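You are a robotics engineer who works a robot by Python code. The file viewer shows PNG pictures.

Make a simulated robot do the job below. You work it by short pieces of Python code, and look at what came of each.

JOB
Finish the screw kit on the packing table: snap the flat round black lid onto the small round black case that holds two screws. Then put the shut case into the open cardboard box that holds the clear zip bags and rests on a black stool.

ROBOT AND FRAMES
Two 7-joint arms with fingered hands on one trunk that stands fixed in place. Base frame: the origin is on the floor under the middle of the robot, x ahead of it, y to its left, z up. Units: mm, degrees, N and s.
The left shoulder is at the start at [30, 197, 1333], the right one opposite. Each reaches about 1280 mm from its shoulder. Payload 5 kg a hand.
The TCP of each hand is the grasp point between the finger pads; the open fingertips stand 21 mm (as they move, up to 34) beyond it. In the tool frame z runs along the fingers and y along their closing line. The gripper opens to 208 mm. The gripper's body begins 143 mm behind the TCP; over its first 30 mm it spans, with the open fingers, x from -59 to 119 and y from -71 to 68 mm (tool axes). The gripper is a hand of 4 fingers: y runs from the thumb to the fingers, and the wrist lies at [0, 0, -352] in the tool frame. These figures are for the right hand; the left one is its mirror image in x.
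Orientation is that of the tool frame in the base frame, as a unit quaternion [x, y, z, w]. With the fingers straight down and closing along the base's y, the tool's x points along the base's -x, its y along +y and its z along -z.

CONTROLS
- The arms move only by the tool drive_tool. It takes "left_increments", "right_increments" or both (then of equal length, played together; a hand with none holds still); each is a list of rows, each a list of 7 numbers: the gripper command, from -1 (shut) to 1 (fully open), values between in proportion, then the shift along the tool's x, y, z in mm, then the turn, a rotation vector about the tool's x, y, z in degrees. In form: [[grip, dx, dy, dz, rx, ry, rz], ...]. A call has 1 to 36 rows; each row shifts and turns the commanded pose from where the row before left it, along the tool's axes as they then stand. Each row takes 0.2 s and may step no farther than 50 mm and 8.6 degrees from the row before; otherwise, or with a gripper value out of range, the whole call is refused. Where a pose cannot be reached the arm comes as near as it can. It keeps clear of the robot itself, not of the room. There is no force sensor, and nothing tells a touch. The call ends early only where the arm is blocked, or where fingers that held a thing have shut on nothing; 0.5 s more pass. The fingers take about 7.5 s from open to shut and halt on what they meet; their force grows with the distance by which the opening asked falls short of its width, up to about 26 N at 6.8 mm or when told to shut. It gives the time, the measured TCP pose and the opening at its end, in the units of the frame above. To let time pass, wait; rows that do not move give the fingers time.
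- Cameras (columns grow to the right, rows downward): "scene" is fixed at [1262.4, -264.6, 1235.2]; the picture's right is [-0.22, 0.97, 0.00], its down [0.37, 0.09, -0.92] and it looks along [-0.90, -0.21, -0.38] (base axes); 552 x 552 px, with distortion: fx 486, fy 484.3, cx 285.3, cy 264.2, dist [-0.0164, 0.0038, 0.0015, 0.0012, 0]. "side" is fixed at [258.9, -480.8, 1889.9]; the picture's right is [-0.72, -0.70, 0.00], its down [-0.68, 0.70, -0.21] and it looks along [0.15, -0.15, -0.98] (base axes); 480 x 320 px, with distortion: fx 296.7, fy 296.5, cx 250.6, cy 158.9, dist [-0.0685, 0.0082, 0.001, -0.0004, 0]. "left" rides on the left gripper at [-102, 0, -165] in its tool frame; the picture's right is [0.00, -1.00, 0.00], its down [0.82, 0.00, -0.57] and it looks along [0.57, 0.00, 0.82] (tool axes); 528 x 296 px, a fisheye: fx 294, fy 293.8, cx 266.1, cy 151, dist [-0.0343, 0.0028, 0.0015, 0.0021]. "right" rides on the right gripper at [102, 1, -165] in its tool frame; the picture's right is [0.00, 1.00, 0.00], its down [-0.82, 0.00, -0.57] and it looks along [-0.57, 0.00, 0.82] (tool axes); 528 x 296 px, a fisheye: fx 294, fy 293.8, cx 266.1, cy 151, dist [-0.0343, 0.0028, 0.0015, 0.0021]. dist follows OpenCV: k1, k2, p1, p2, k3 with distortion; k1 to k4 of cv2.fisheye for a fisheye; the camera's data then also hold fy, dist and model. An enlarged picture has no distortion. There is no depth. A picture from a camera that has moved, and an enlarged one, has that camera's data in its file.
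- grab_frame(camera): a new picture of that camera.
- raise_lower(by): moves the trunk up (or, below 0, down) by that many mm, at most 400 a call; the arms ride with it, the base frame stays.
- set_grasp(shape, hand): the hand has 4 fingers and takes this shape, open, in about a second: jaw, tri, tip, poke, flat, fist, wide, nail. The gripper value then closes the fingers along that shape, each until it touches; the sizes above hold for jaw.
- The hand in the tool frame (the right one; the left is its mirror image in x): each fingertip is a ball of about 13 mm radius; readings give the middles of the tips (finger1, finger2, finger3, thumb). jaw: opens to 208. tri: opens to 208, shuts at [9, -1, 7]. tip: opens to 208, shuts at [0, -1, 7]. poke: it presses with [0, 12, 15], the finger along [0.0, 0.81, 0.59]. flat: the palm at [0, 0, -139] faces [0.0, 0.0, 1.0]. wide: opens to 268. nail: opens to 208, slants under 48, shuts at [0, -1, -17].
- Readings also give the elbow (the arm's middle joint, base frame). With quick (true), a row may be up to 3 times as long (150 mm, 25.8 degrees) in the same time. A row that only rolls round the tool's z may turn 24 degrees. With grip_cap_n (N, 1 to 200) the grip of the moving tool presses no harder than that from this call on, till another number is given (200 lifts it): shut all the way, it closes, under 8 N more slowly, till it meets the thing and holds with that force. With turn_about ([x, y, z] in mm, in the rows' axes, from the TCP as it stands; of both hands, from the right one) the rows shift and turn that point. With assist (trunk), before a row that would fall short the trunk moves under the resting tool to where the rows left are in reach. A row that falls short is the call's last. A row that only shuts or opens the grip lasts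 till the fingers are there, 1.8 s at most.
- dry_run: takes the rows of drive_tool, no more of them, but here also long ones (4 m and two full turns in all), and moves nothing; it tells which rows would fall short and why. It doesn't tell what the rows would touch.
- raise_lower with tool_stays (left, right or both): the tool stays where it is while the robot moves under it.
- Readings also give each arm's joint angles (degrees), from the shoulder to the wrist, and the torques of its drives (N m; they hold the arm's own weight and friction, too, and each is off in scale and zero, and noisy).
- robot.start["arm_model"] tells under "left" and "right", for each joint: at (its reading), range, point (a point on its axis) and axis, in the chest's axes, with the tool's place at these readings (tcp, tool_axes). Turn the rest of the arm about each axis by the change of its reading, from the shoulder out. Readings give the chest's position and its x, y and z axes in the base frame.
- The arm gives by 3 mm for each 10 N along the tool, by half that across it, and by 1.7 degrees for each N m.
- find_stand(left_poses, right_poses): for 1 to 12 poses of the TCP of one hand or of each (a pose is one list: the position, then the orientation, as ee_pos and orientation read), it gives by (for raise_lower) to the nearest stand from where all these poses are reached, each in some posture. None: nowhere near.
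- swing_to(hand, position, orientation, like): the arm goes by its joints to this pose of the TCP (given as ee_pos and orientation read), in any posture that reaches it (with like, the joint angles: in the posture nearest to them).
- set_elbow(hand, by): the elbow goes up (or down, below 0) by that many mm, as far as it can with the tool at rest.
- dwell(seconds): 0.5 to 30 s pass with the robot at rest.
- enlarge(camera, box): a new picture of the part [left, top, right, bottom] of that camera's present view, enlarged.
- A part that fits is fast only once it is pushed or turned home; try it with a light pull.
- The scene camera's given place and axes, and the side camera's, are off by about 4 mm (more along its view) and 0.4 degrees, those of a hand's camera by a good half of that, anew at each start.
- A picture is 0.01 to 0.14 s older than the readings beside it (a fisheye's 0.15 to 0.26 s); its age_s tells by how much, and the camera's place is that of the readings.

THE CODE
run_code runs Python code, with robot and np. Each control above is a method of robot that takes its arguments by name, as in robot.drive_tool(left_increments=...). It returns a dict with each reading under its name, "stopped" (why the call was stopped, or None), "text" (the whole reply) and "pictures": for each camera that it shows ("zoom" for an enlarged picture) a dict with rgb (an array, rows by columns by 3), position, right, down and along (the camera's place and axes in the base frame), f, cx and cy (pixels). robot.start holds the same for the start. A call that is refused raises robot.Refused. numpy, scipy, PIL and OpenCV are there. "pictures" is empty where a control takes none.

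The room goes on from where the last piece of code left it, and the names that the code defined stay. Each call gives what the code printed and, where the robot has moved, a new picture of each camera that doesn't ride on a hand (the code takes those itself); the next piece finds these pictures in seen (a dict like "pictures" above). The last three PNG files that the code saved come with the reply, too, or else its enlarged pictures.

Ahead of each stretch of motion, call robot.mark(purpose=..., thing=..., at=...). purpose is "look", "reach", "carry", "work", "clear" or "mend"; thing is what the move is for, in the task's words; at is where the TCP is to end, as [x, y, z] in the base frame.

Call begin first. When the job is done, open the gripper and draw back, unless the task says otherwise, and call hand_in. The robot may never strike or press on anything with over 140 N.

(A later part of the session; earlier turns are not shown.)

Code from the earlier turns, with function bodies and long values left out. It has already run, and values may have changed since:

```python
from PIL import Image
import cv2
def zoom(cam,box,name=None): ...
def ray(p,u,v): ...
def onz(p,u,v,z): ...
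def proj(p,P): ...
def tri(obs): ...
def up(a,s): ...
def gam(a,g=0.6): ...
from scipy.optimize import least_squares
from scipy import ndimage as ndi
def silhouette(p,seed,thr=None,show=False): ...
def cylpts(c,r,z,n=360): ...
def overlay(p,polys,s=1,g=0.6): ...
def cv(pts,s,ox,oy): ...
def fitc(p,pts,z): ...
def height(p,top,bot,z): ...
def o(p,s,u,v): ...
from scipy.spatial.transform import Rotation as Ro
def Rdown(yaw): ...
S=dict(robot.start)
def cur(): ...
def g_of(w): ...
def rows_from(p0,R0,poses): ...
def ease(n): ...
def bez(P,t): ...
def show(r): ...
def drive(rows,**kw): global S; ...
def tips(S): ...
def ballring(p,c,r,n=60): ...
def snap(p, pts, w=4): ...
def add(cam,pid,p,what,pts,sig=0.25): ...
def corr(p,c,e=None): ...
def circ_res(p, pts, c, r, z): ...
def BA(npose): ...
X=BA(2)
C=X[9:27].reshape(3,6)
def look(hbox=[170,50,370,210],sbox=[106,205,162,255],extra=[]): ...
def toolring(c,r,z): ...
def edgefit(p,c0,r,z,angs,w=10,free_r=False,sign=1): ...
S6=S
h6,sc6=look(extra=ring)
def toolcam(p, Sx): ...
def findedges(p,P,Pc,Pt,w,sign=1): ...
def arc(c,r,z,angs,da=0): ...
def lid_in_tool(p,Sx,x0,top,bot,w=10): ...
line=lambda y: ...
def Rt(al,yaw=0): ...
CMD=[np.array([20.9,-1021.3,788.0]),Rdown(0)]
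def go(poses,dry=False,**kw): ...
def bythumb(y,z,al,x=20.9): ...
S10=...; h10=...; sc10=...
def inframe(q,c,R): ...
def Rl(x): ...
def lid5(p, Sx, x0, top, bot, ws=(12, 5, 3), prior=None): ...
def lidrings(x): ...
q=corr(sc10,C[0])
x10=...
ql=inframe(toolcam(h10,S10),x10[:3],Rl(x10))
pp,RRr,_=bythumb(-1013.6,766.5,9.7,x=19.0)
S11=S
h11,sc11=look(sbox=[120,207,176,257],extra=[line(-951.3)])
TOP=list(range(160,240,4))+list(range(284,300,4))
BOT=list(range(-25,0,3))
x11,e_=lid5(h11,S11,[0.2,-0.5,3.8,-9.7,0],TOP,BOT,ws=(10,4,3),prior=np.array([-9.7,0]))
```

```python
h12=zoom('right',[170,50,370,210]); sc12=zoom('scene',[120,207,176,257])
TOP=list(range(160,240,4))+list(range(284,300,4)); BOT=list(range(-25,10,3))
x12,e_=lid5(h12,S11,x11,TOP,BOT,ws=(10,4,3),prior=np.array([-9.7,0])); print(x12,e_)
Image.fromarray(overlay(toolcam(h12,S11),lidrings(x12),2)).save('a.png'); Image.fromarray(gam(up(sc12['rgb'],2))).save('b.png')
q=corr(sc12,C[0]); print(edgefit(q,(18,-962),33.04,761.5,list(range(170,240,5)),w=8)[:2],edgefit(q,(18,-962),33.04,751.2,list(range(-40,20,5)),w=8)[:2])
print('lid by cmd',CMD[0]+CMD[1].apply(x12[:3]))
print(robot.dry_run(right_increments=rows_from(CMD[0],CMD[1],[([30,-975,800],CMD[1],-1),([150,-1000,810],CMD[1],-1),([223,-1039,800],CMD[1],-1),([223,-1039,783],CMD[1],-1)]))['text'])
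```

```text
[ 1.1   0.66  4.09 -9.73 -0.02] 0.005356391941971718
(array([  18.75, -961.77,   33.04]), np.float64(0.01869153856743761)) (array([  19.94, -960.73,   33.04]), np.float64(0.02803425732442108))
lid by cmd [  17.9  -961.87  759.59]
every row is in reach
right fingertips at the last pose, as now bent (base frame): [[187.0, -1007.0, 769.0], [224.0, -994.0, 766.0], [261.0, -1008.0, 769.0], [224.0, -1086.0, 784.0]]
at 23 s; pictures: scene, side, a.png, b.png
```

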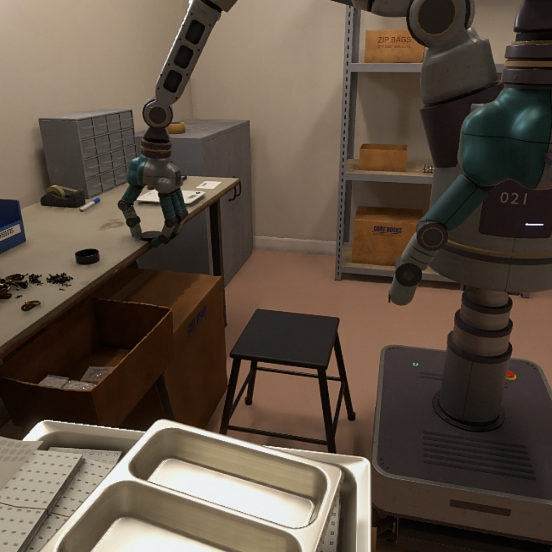

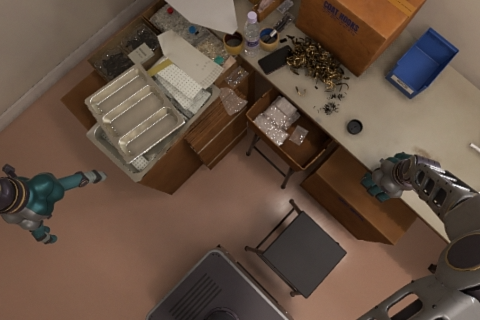

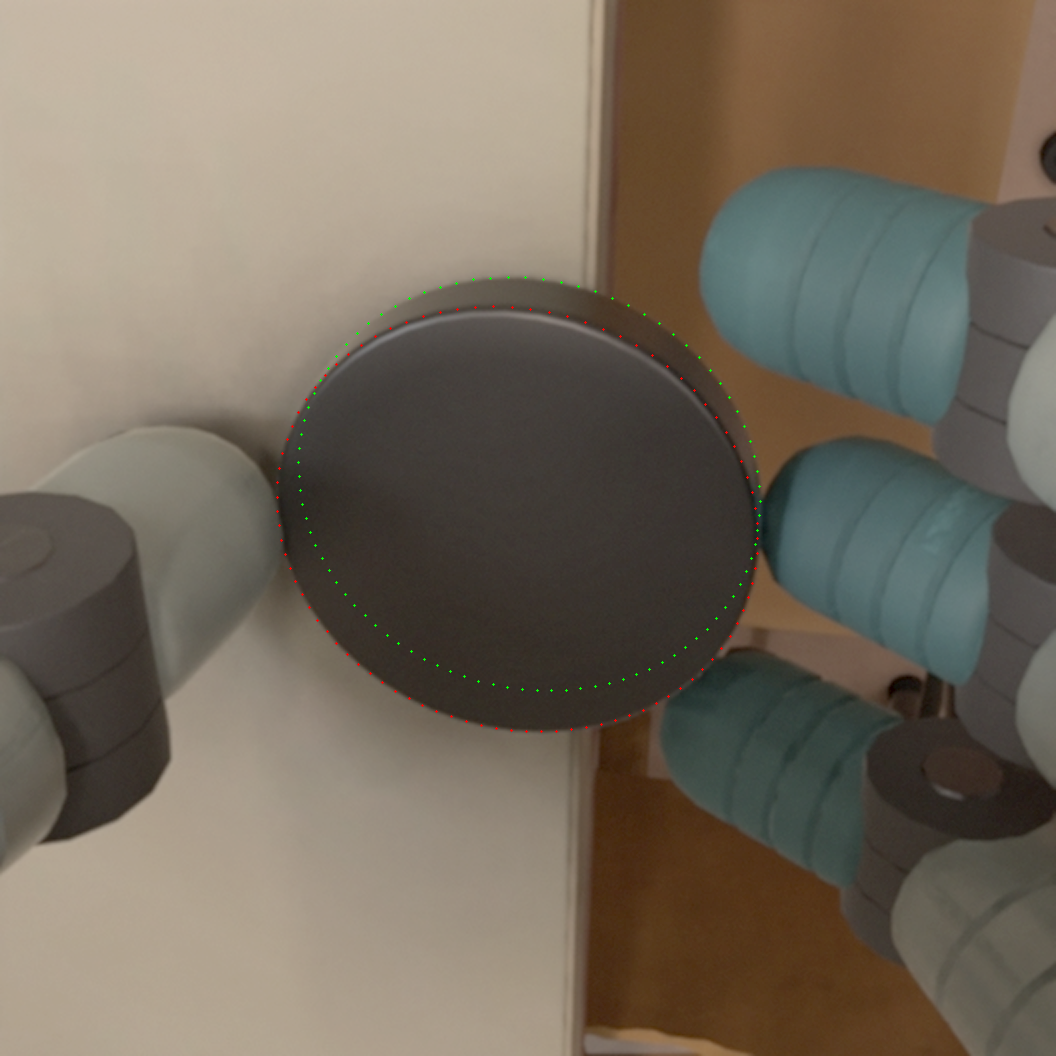

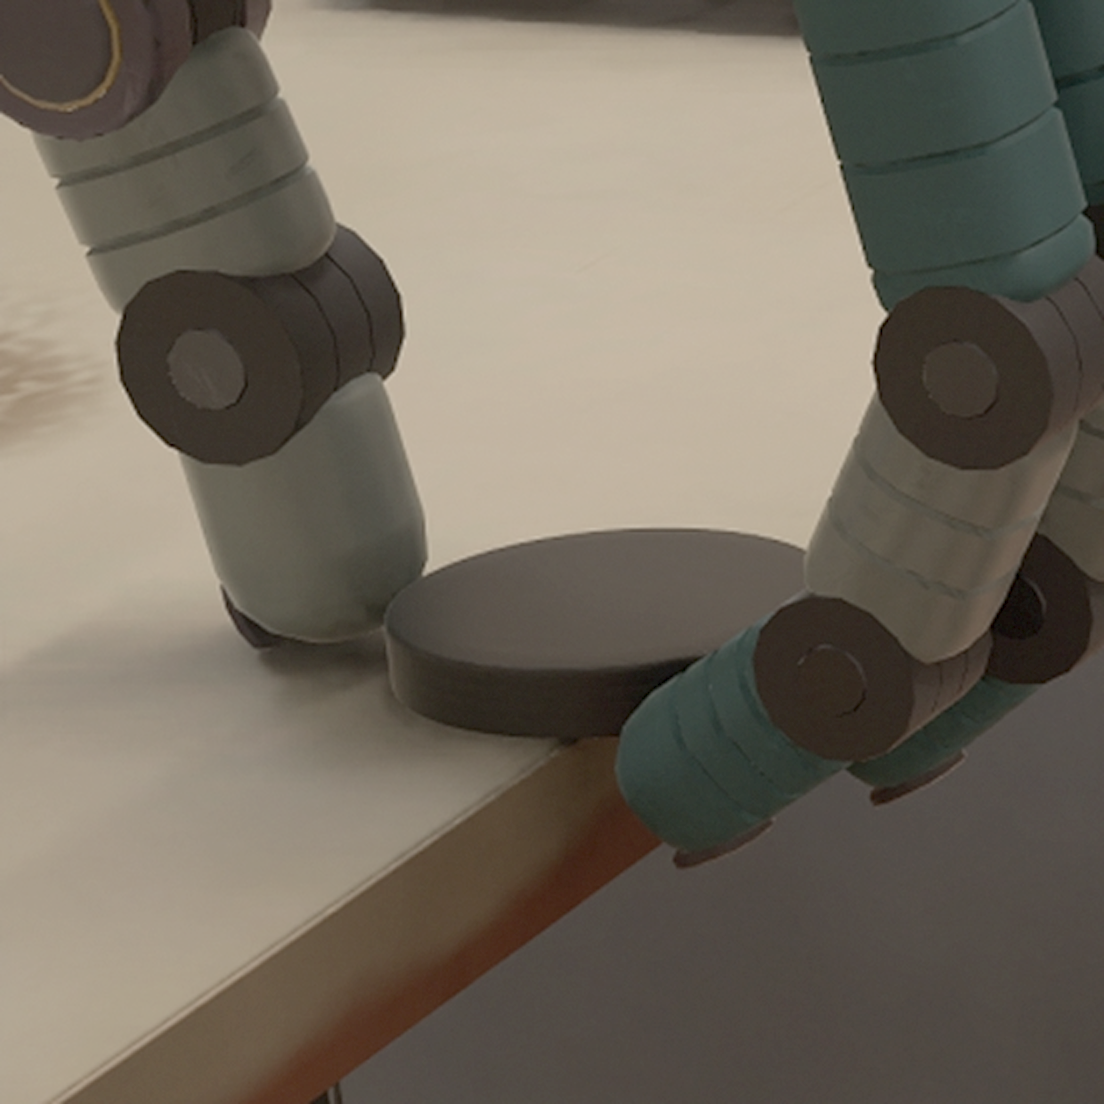

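```python
S=robot.dwell(seconds=1.0); show(S); S12=S
h12=zoom('right',[170,50,370,210]); sc12=zoom('scene',[120,207,176,257])
x12,e_=lid5(h12,S12,x11,TOP,BOT,ws=(10,4,3),prior=np.array([-9.7,0])); print(x12,e_)
print(Rl(x12).inv().apply(np.array(S['right_fingertips'])-x12[:3]))
Image.fromarray(overlay(toolcam(h12,S11),lidrings(x12),2)).save('a.png'); Image.fromarray(gam(up(sc12['rgb'],2))).save('b.png')
```

```text
stopped None
clock 24.4
right_ee_pos [20.7, -962.0, 764.4]
right_orientation [0.001, 0.996, -0.086, -0.002]
right_width 51.3
right_fingertips [[37.2, 22.8, 9.0], [0.2, 47.7, 8.0], [-36.5, 27.2, 8.6], [0.0, -47.5, 5.8]]
right_joint angles [102.0, 47.5, 17.1, 85.9, -32.6, 20.1, -155.5]
right_joint torques [2.26, -50.68, 3.3, -8.6, -0.48, -0.6, 0.51]
chest position [2.6, -5.2, 1331.3]
[ 0.89 -0.43  4.23 -9.73 -0.02] 0.005847755586784232
[[ 36.31  22.09   8.61]
 [ -0.69  46.8   11.85]
 [-37.39  26.49   8.98]
 [ -0.89 -46.66  -6.41]]
at 24 s; pictures: scene, side, a.png, b.png
```

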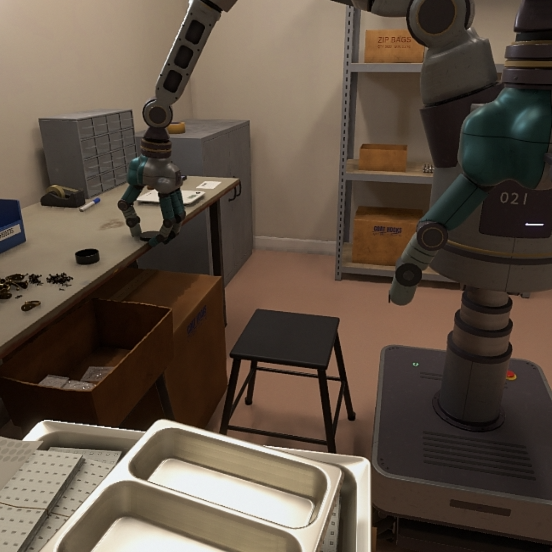

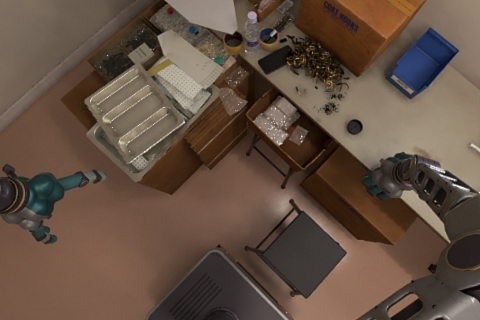

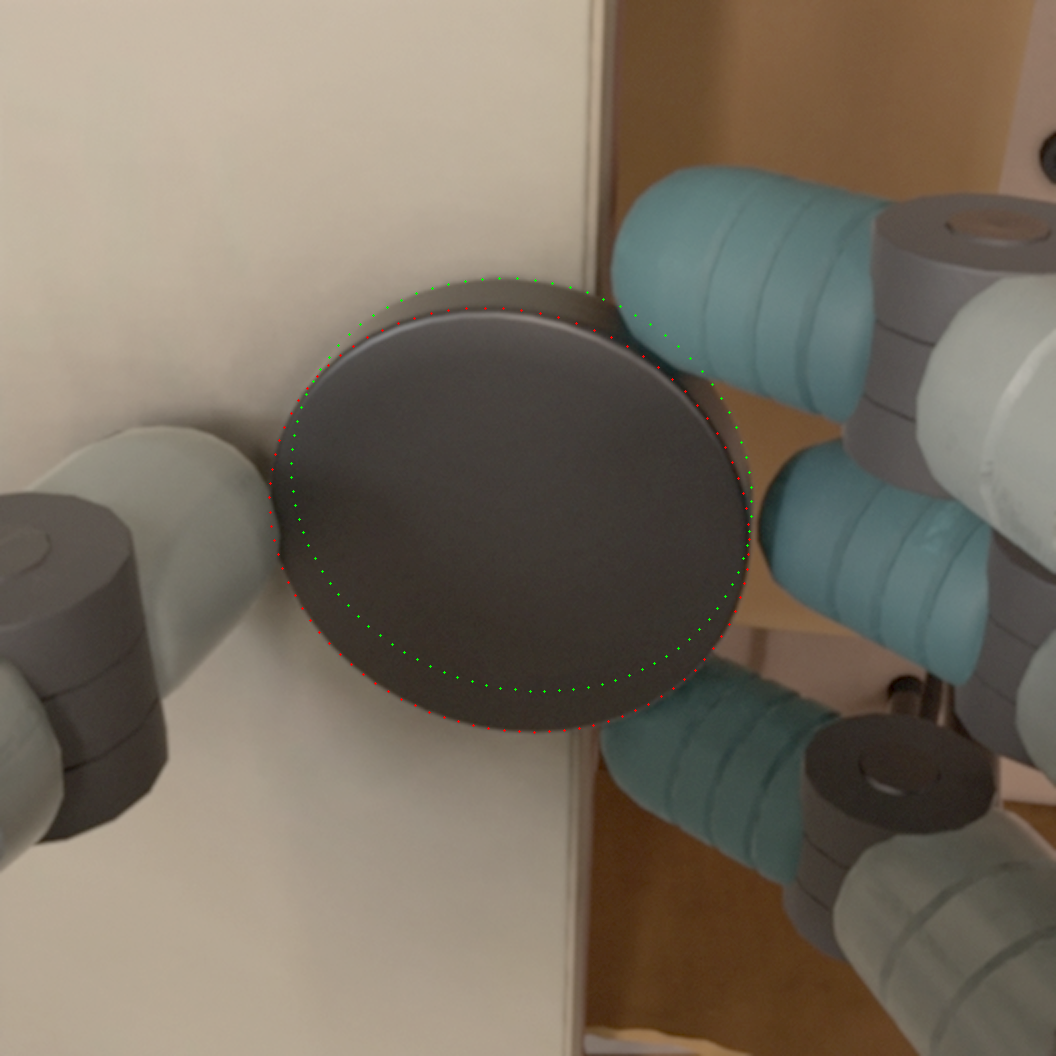

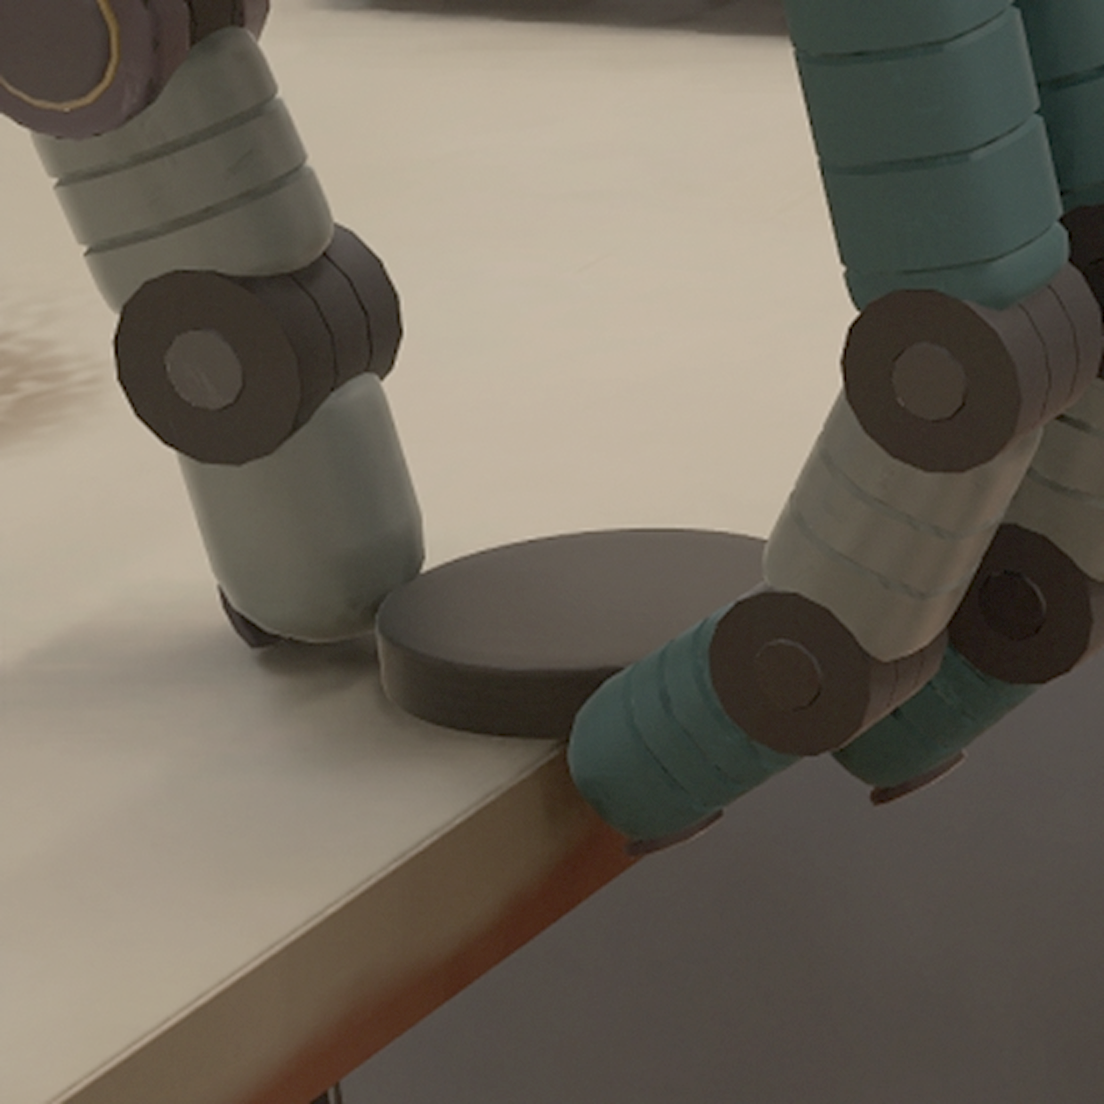

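```python
b=CMD[0].copy(); Rg=CMD[1]
D=[(0,0,3),(0,-0.5,10),(3,-3,20),(14,-10,30),(40,-22,38),(80,-37,43),(122,-51,44),(160,-63,42),(187,-72,38),(199,-76,35.5),(202.7,-77.1,34.4)]
robot.mark(purpose='carry',thing='flat round black lid',at=[float(v) for v in b+[202.7,-77.1,19]])
r=go([(b+np.array(d),Rg,-1) for d in D],grip_cap_n=4)
S13=S
h13=zoom('right',[170,40,370,200]); sc13=zoom('scene',[60,220,116,276])
x13,e_=lid5(h13,S13,x12,TOP,BOT,ws=(10,4,3)); print(x13,e_)
Image.fromarray(overlay(toolcam(h13,S13),lidrings(x12),2)).save('a.png')
casering=[cylpts(X[5:7],X[7],X[0]+X[8]),cylpts(X[5:7],X[7],X[0])]
Image.fromarray(overlay(corr(sc13,C[0]),casering,2)).save('b.png')
```

```text
stopped None
clock 27.3
right_ee_pos [223.0, -1037.6, 798.8]
right_orientation [0.001, 0.996, -0.086, -0.003]
right_width 49.8
right_fingertips [[36.4, 20.4, 9.2], [0.2, 45.0, 8.4], [-37.3, 25.9, 8.1], [-0.4, -46.7, 6.0]]
right_joint angles [84.7, 52.8, 15.9, 65.8, -32.5, 36.2, -146.1]
right_joint torques [-3.73, -57.58, 3.97, -11.35, -0.6, -0.45, 0.38]
chest position [4.2, -5.3, 1332.1]
cmd [  221.7  -1038.93   798.14]
[ 1.62  0.6   2.06 -7.1  -1.49] 0.027838408801338
at 27 s; pictures: scene, side, a.png, b.png
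```

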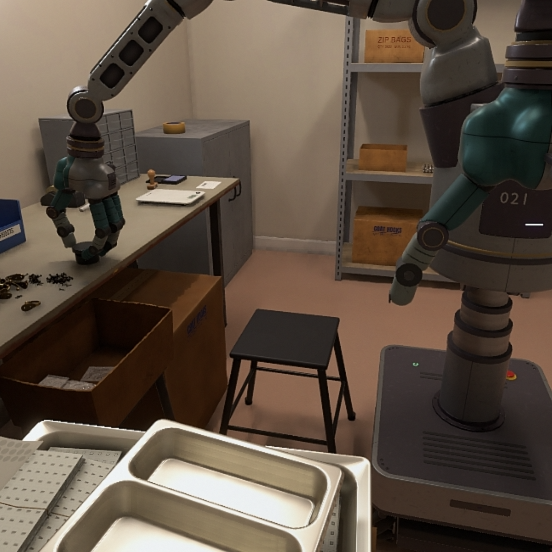

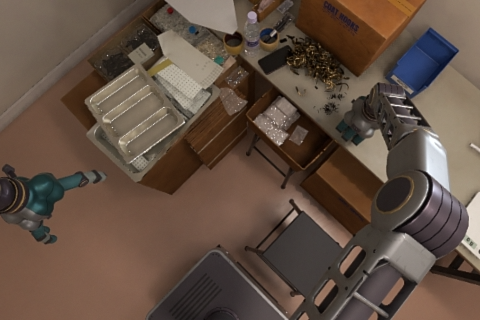

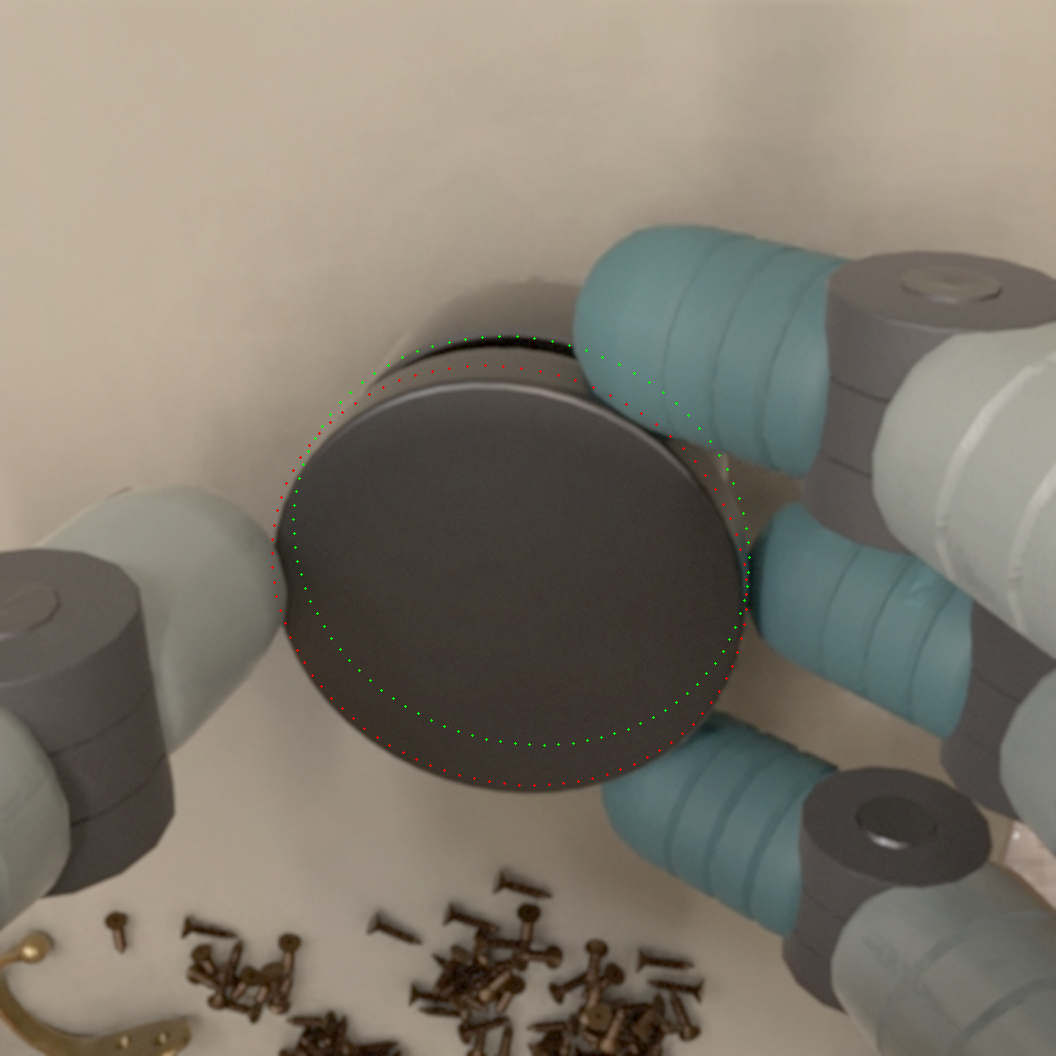

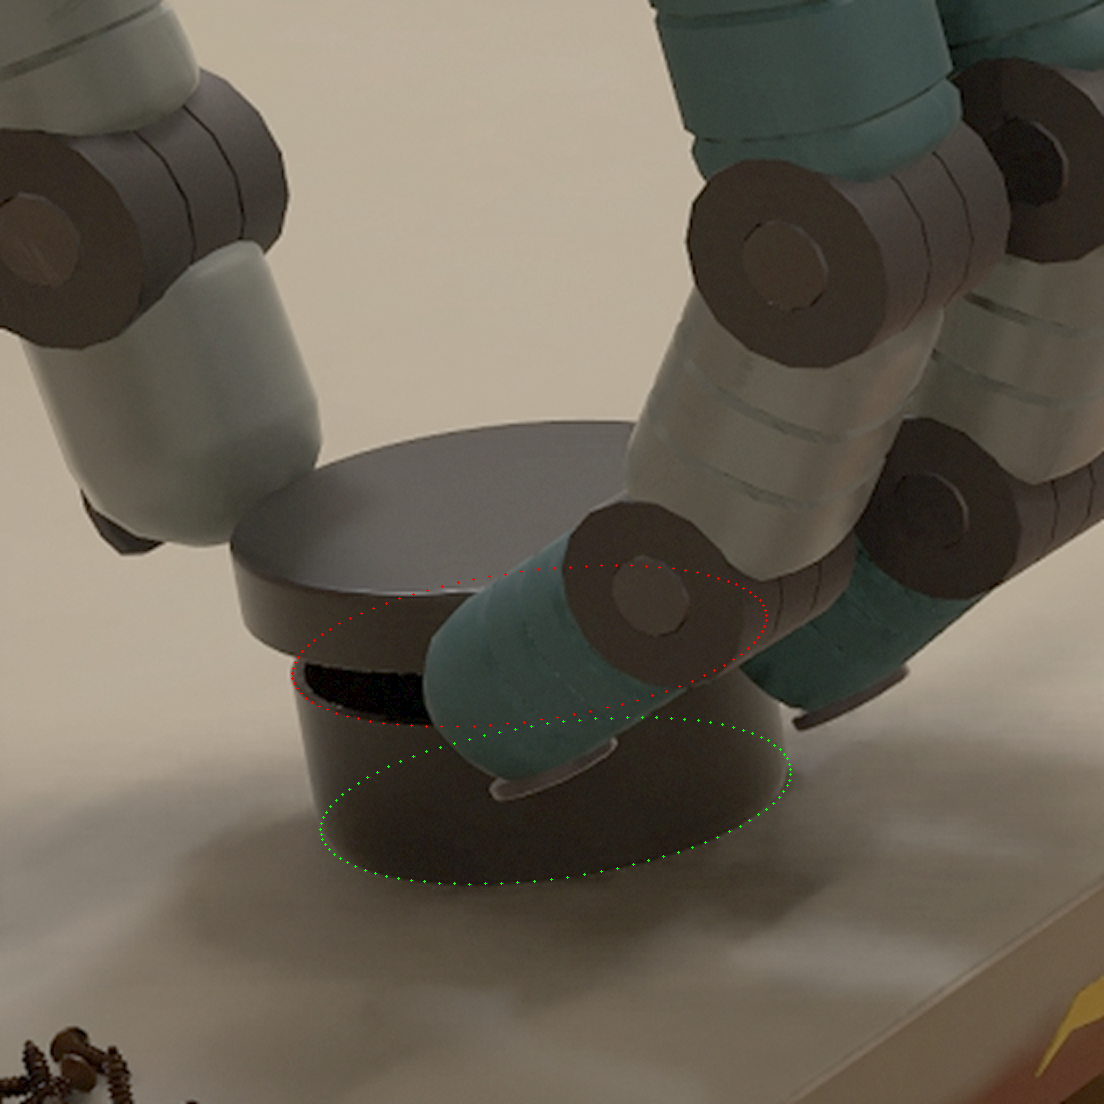

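```python
h13b=zoom('right',[205,62,335,170]); sc13b=zoom('scene',[66,232,106,272])
O=np.zeros(3)
def fitlid(views,x0,ws=(7,4,3),verbose=False):
    # views: list of (camera in the reference frame, [(z,angles,sign,radius)], weight)
    x=np.array(x0,float)
    for ww in ws:
        P=[]
        for q,arcs,wt in views:
            ql=inframe(q,x[:3],Rl(x))
            for z,an,sg,rad in arcs: P.append((q,z,rad,wt,findedges(ql,arc(O,rad,z,an),O+[0,0,z],arc(O,rad,z,an,.2),ww,sg)))
        res=lambda x:np.concatenate([wt*circ_res(inframe(q,x[:3],Rl(x)),pt,O[:2],rad,z) for q,z,rad,wt,pt in P])
        f=least_squares(res,x,loss='cauchy',f_scale=0.1 if ww<6 else 0.4); x=f.x
    if verbose:
        for q,z,rad,wt,pt in P: print(z,np.round(circ_res(inframe(q,x[:3],Rl(x)),pt,O[:2],rad,z),2))
    return x,np.median(np.abs(f.fun))
A_h=[(0,list(range(160,240,4)),1,33.04),(0,list(range(-72,5,4)),1,33.0),(0,list(range(50,80,4))+list(range(108,122,3)),1,33.0)]
print('h12',fitlid([(toolcam(h12,S12),A_h,1)],x12))
x13,e_=fitlid([(toolcam(h13,S13),A_h,1)],[-1.2,-0.5,5.5,-11,3],verbose=True); print('h13',x13,e_)
x13,e_=fitlid([(toolcam(h13b,S13),A_h,1)],x13); print('h13b',x13,e_)
# scene camera in a level frame at the case (tool-like axes, origin on the table under the case centre)
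case0=np.array([X[5],X[6],X[0]])
qs=inframe(corr(sc13b,C[0]),case0,Rdown(0))
def tolevel(x,p,R):
    c=Rdown(0).inv().apply(p+R.apply(x[:3])-case0); n=(Rdown(0).inv()*R*Rl(x)).apply([0,0,1])
    ax=np.cross([0,0,1],n); return np.r_[c,np.degrees(np.arcsin(np.linalg.norm(ax)))*ax[:2]/np.linalg.norm(ax)]
xl=tolevel(x13,*CMD); print('by cmd',xl); print('by reading',tolevel(x13,*cur()))
Image.fromarray(overlay(toolcam(h13b,S13),lidrings(x13)+[CMD[1].inv().apply(c-CMD[0]) for c in casering],2)).save('a.png')
Image.fromarray(overlay(qs,lidrings(xl),2)).save('b.png')
```

```text
h12 (array([ 1.15, -0.06,  2.13, -8.96,  2.97]), np.float64(0.09955446904809971))
0 [-0.13 -0.11 -0.05  0.01  0.03  0.03  0.06  0.09  0.06  0.09  0.05  0.05
 -0.01  0.02 -0.04 -0.07 -0.1  -0.15 -0.21 -0.21]
0 [-0.02  0.    0.16  0.19  0.31  0.39  0.56  0.78  0.78  0.77 -0.23 -0.11
 -0.08 -0.01  0.01  0.01  0.   -0.02 -0.   -0.03]
0 [ 0.74  0.55  0.43  0.21  0.14 -0.01 -0.21 -0.47 -0.79 -0.79 -0.8  -0.8
  0.88]
h13 [-0.75 -0.34  2.57 -9.22  2.94] 0.1060965518963354
h13b [-0.83 -0.33  2.87 -9.02  2.54] 0.07135487885666454
by cmd [ -0.37  -0.29 -44.15   0.68   2.53]
by reading [ -1.65   1.02 -44.81   0.84   2.87]
at 27 s; pictures: a.png, b.png
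```

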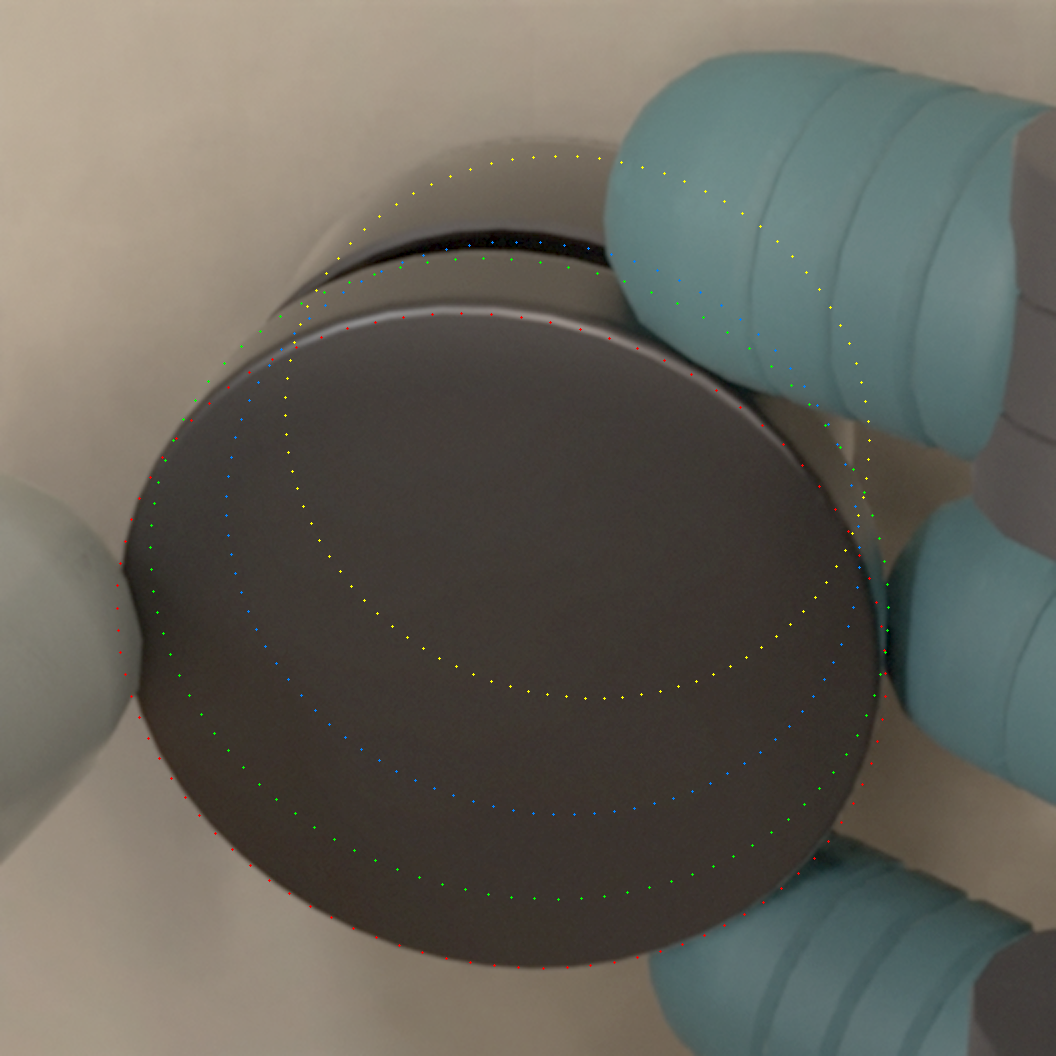

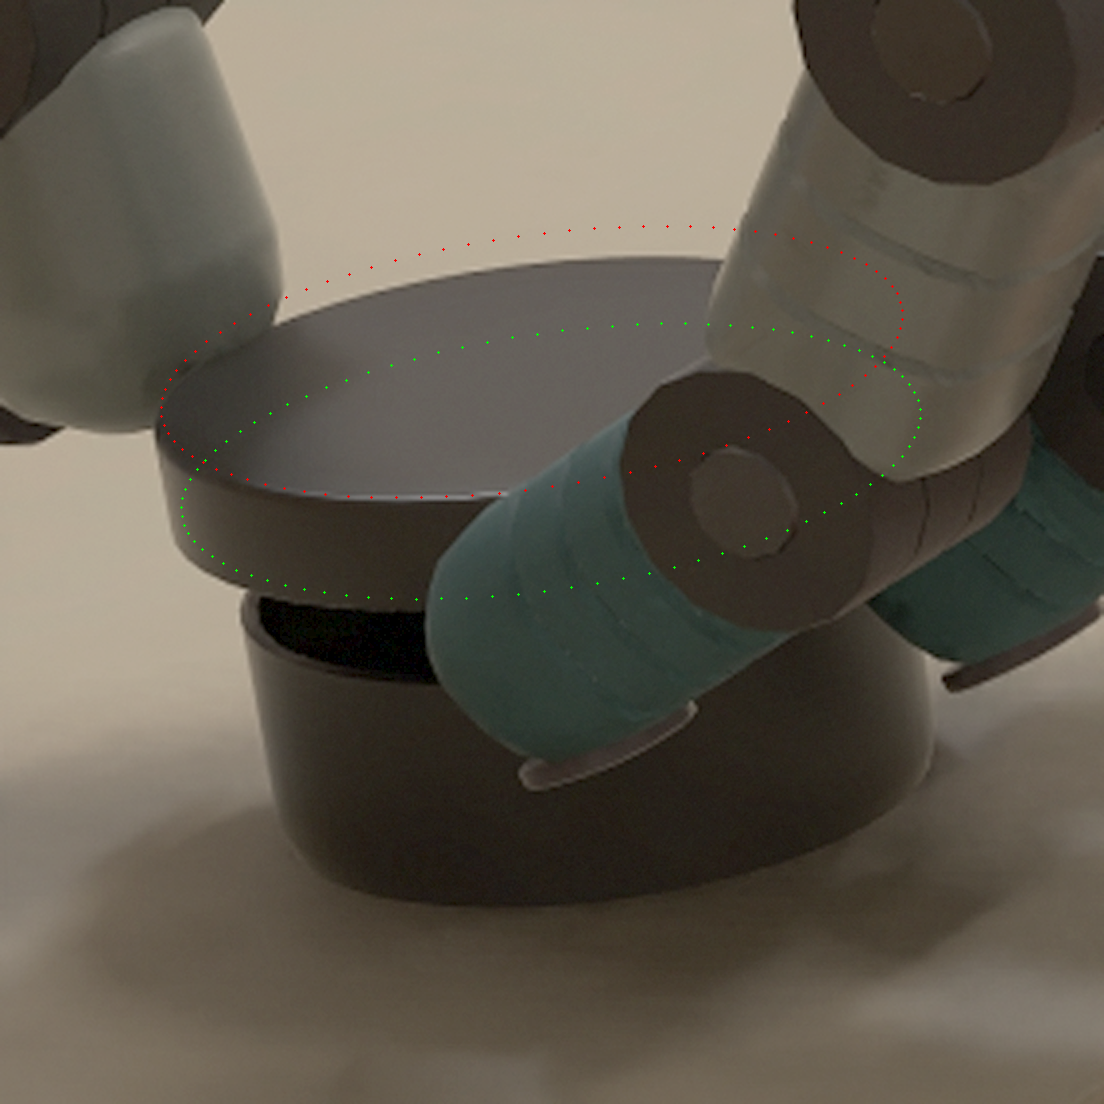

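```python
qt=toolcam(h13b,S13)
c2=lambda L:cv(L,2,0,0)
ql=inframe(qt,x13[:3],Rl(x13)); an=list(range(165,245,4))
H_top=np.vstack([findedges(ql,arc(O,33.04,0,an),O,arc(O,33.04,0,an,.2),5),c2([(123,560),(140,495),(165,447),(881,650),(875,715),(855,785),(460,300)])])
def vedge(p,xs,y0,y1,sg):
    g=cv2.GaussianBlur(p['rgb'].astype(np.float32).mean(2),(0,0),0.8); out=[]
    for x,a,b in zip(xs,y0,y1):
        ys=np.arange(a/2,b/2,.1); v=ndi.map_coordinates(g,[ys,0*ys+x/2],order=1); d=ndi.gaussian_filter1d(np.gradient(v),4)*sg; out.append((x/2,ys[np.argmax(d)]))
    return np.array(out)
def near(p,L,sg,w=6): return vedge(p,[a for a,b in L],[b-w for a,b in L],[b+w for a,b in L],sg)
H_bot=near(h13b,[(380,263),(400,258),(440,252),(480,250),(515,251),(550,254),(580,260),(600,265)],1)
H_cin=near(h13b,[(390,249),(420,240),(460,234),(500,231),(530,232),(560,235),(595,242)],-1)
S_top=np.vstack([near(sc13b,[(300,317),(350,301),(400,288),(460,275),(520,266),(580,260),(640,257),(705,259)],-1),c2([(155,428),(430,501),(300,496),(200,474)])])
S_bot=np.vstack([near(sc13b,[(200,570),(225,583)],1),near(sc13b,[(280,599),(310,604),(340,607),(380,610),(415,610)],-1)])
S_cb=near(sc13b,[(350,888),(430,904),(520,907),(610,901),(700,887),(780,866),(850,838),(900,807)],1)
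S_ct=c2([(241,620),(300,669),(400,684)])
def handcam(qt,p,R):
    q=dict(qt); q['position']=p+R.apply(qt['position'])
    for k in ('right','down','along'): q[k]=R.apply(qt[k])
    return q
def res(v):
    x=v[:5]; qh=inframe(handcam(qt,CMD[0]+v[5:8],Ro.from_rotvec(v[8:11],degrees=True)*CMD[1]),case0,Rdown(0))
    q2=dict(qs); q2['position']=qs['position']+v[11:14]
    a=inframe(qh,x[:3],Rl(x)); b=inframe(q2,x[:3],Rl(x))
    return np.r_[circ_res(a,H_top,O[:2],33.04,0)/.1,circ_res(a,H_bot,O[:2],33.04,10.3)/.15,circ_res(qh,H_cin,O[:2],28.28,-22.4)/.1,
      circ_res(b,S_top,O[:2],33.04,0)/.2,circ_res(b,S_bot,O[:2],33.04,10.3)/.2,circ_res(q2,S_cb,O[:2],29.71,0)/.2,circ_res(q2,S_ct,O[:2],29.71,-22.4)/.2,v[5:8]/2,v[8:11]/.25,v[11:14]/.6]
f=least_squares(res,np.r_[xl,np.zeros(9)],loss='soft_l1'); print(f.x,f.cost); print(np.sqrt(np.diag(np.linalg.inv(f.jac.T@f.jac))))
v13=f.x
qh=inframe(handcam(qt,CMD[0]+v13[5:8],Ro.from_rotvec(v13[8:11],degrees=True)*CMD[1]),case0,Rdown(0))
cr=[cylpts((0,0),29.71,-22.4),cylpts((0,0),29.71,0)]
print('lid bottom centre',v13[:3]+Rl(v13).apply([0,0,10.3]))
Tw=CMD[0]+v13[5:8]+(Ro.from_rotvec(v13[8:11],degrees=True)*CMD[1]).apply(np.array(S['right_fingertips'])); print(Tw-case0)
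Image.fromarray(overlay(qh,lidrings(v13)+cr,2)).save('a.png');Image.fromarray(overlay(qs,lidrings(v13)+cr,2)).save('b.png')
```

```text
[ -2.79   1.15 -43.23   0.51   0.51   2.35   1.82   0.64  -0.06   0.47
  -0.02   0.24   0.02  -0.11] 12.893239923234363
[0.08 0.19 0.11 0.26 0.16 0.09 0.2  0.28 0.22 0.27 0.25 0.48 0.38 0.24]
lid bottom centre [ -2.7    1.06 -32.93]
[[-34.61  20.89  35.33]
 [  1.57  45.26  31.65]
 [ 39.09  26.48  34.87]
 [  2.29 -44.71  49.55]]
at 27 s; pictures: a.png, b.png
```

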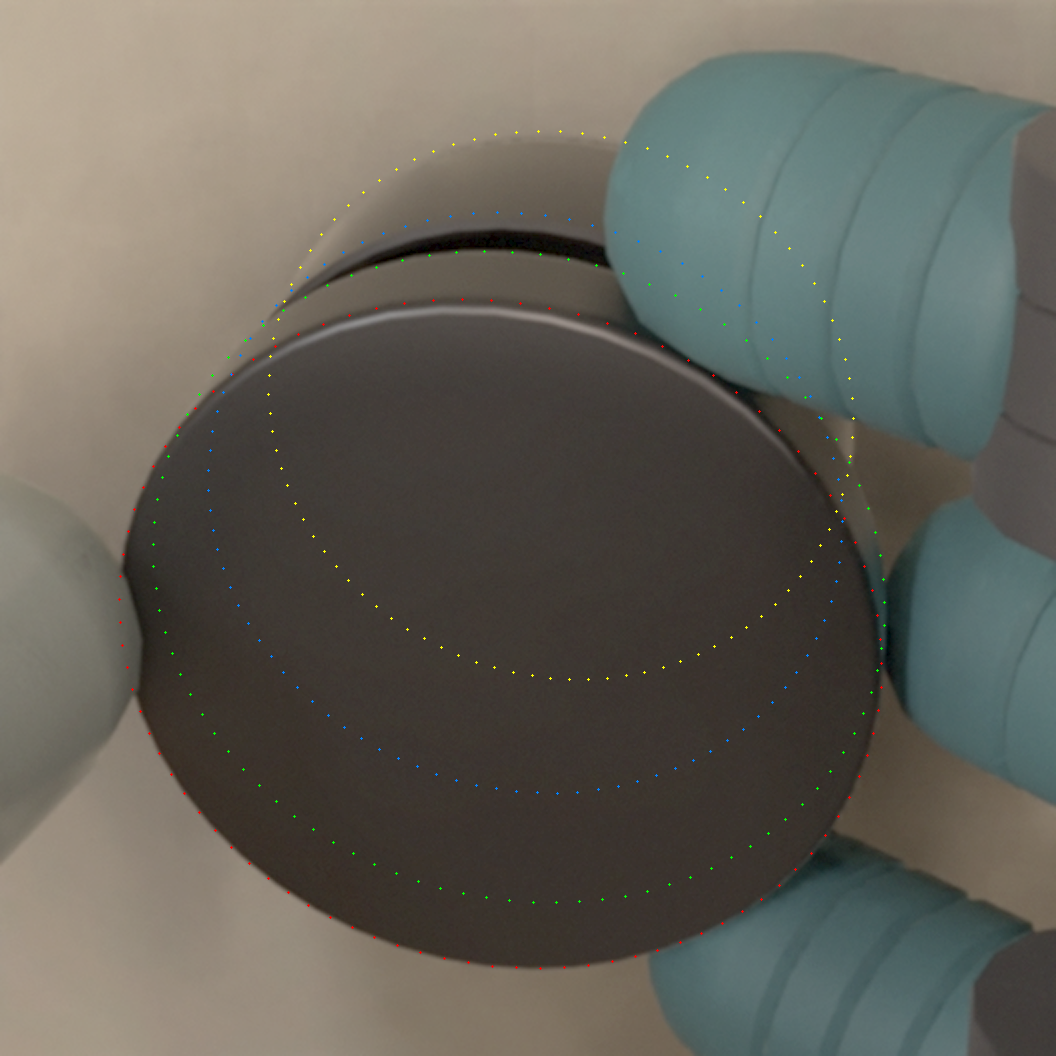

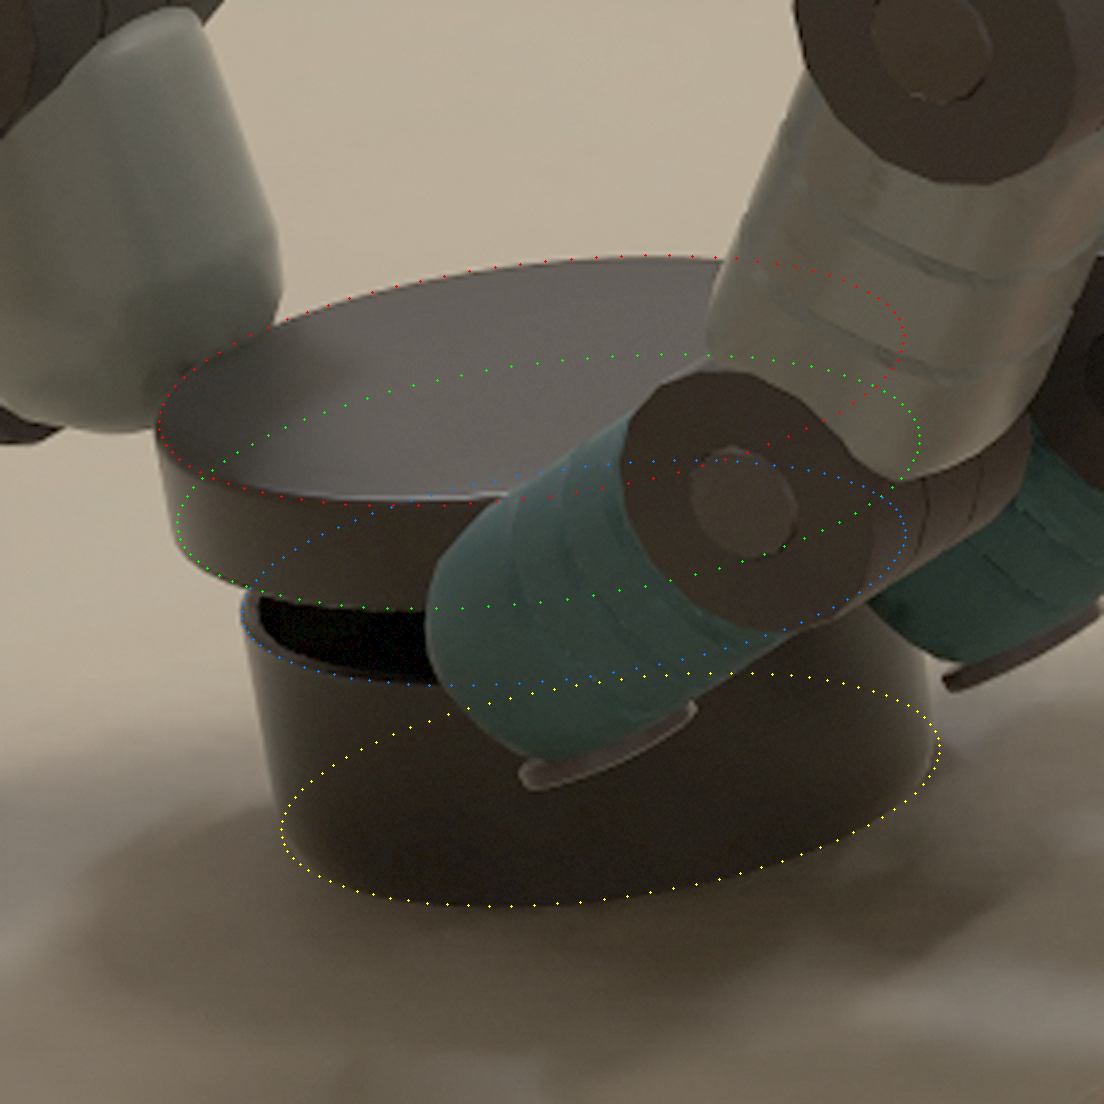

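```python
b=CMD[0].copy()
r=go([(b+np.array(d),Rg,-1) for d in [(-1.8,-0.7,-3),(-2.7,-1.06,-6),(-2.7,-1.06,-8)]],grip_cap_n=4)
S14=S
h14=zoom('right',[205,62,335,170]); sc14=zoom('scene',[66,232,106,272])
def rel(v,dv):
    qh=inframe(handcam(toolcam(h14,S),CMD[0]+v[5:8]+dv,Ro.from_rotvec(v[8:11],degrees=True)*CMD[1]),case0,Rdown(0)); return qh
x14=v13[:5]+[2.7,-1.06,8,0,0]
qh=rel(v13,0); qs=inframe(corr(sc14,C[0]),case0,Rdown(0)); qs['position']=qs['position']+v13[11:14]
Image.fromarray(overlay(qh,lidrings(x14)+cr,2)).save('a.png');Image.fromarray(overlay(qs,lidrings(x14)+cr,2)).save('b.png')
h14w=zoom('right',[170,40,370,200])
```

```text
stopped None
clock 28.1
right_ee_pos [220.6, -1038.9, 789.6]
right_orientation [0.001, 0.996, -0.085, -0.001]
right_width 49.8
right_fingertips [[36.4, 20.4, 9.2], [0.2, 45.0, 8.4], [-37.3, 25.9, 8.1], [-0.4, -46.7, 6.0]]
right_joint angles [85.0, 53.8, 16.0, 64.9, -32.4, 36.1, -146.6]
right_joint torques [-2.27, -56.68, 4.64, -11.86, -0.62, -0.54, 0.32]
chest position [4.2, -5.4, 1332.1]
cmd [  219.   -1039.99   790.14]
at 28 s; pictures: scene, side, a.png, b.png
```

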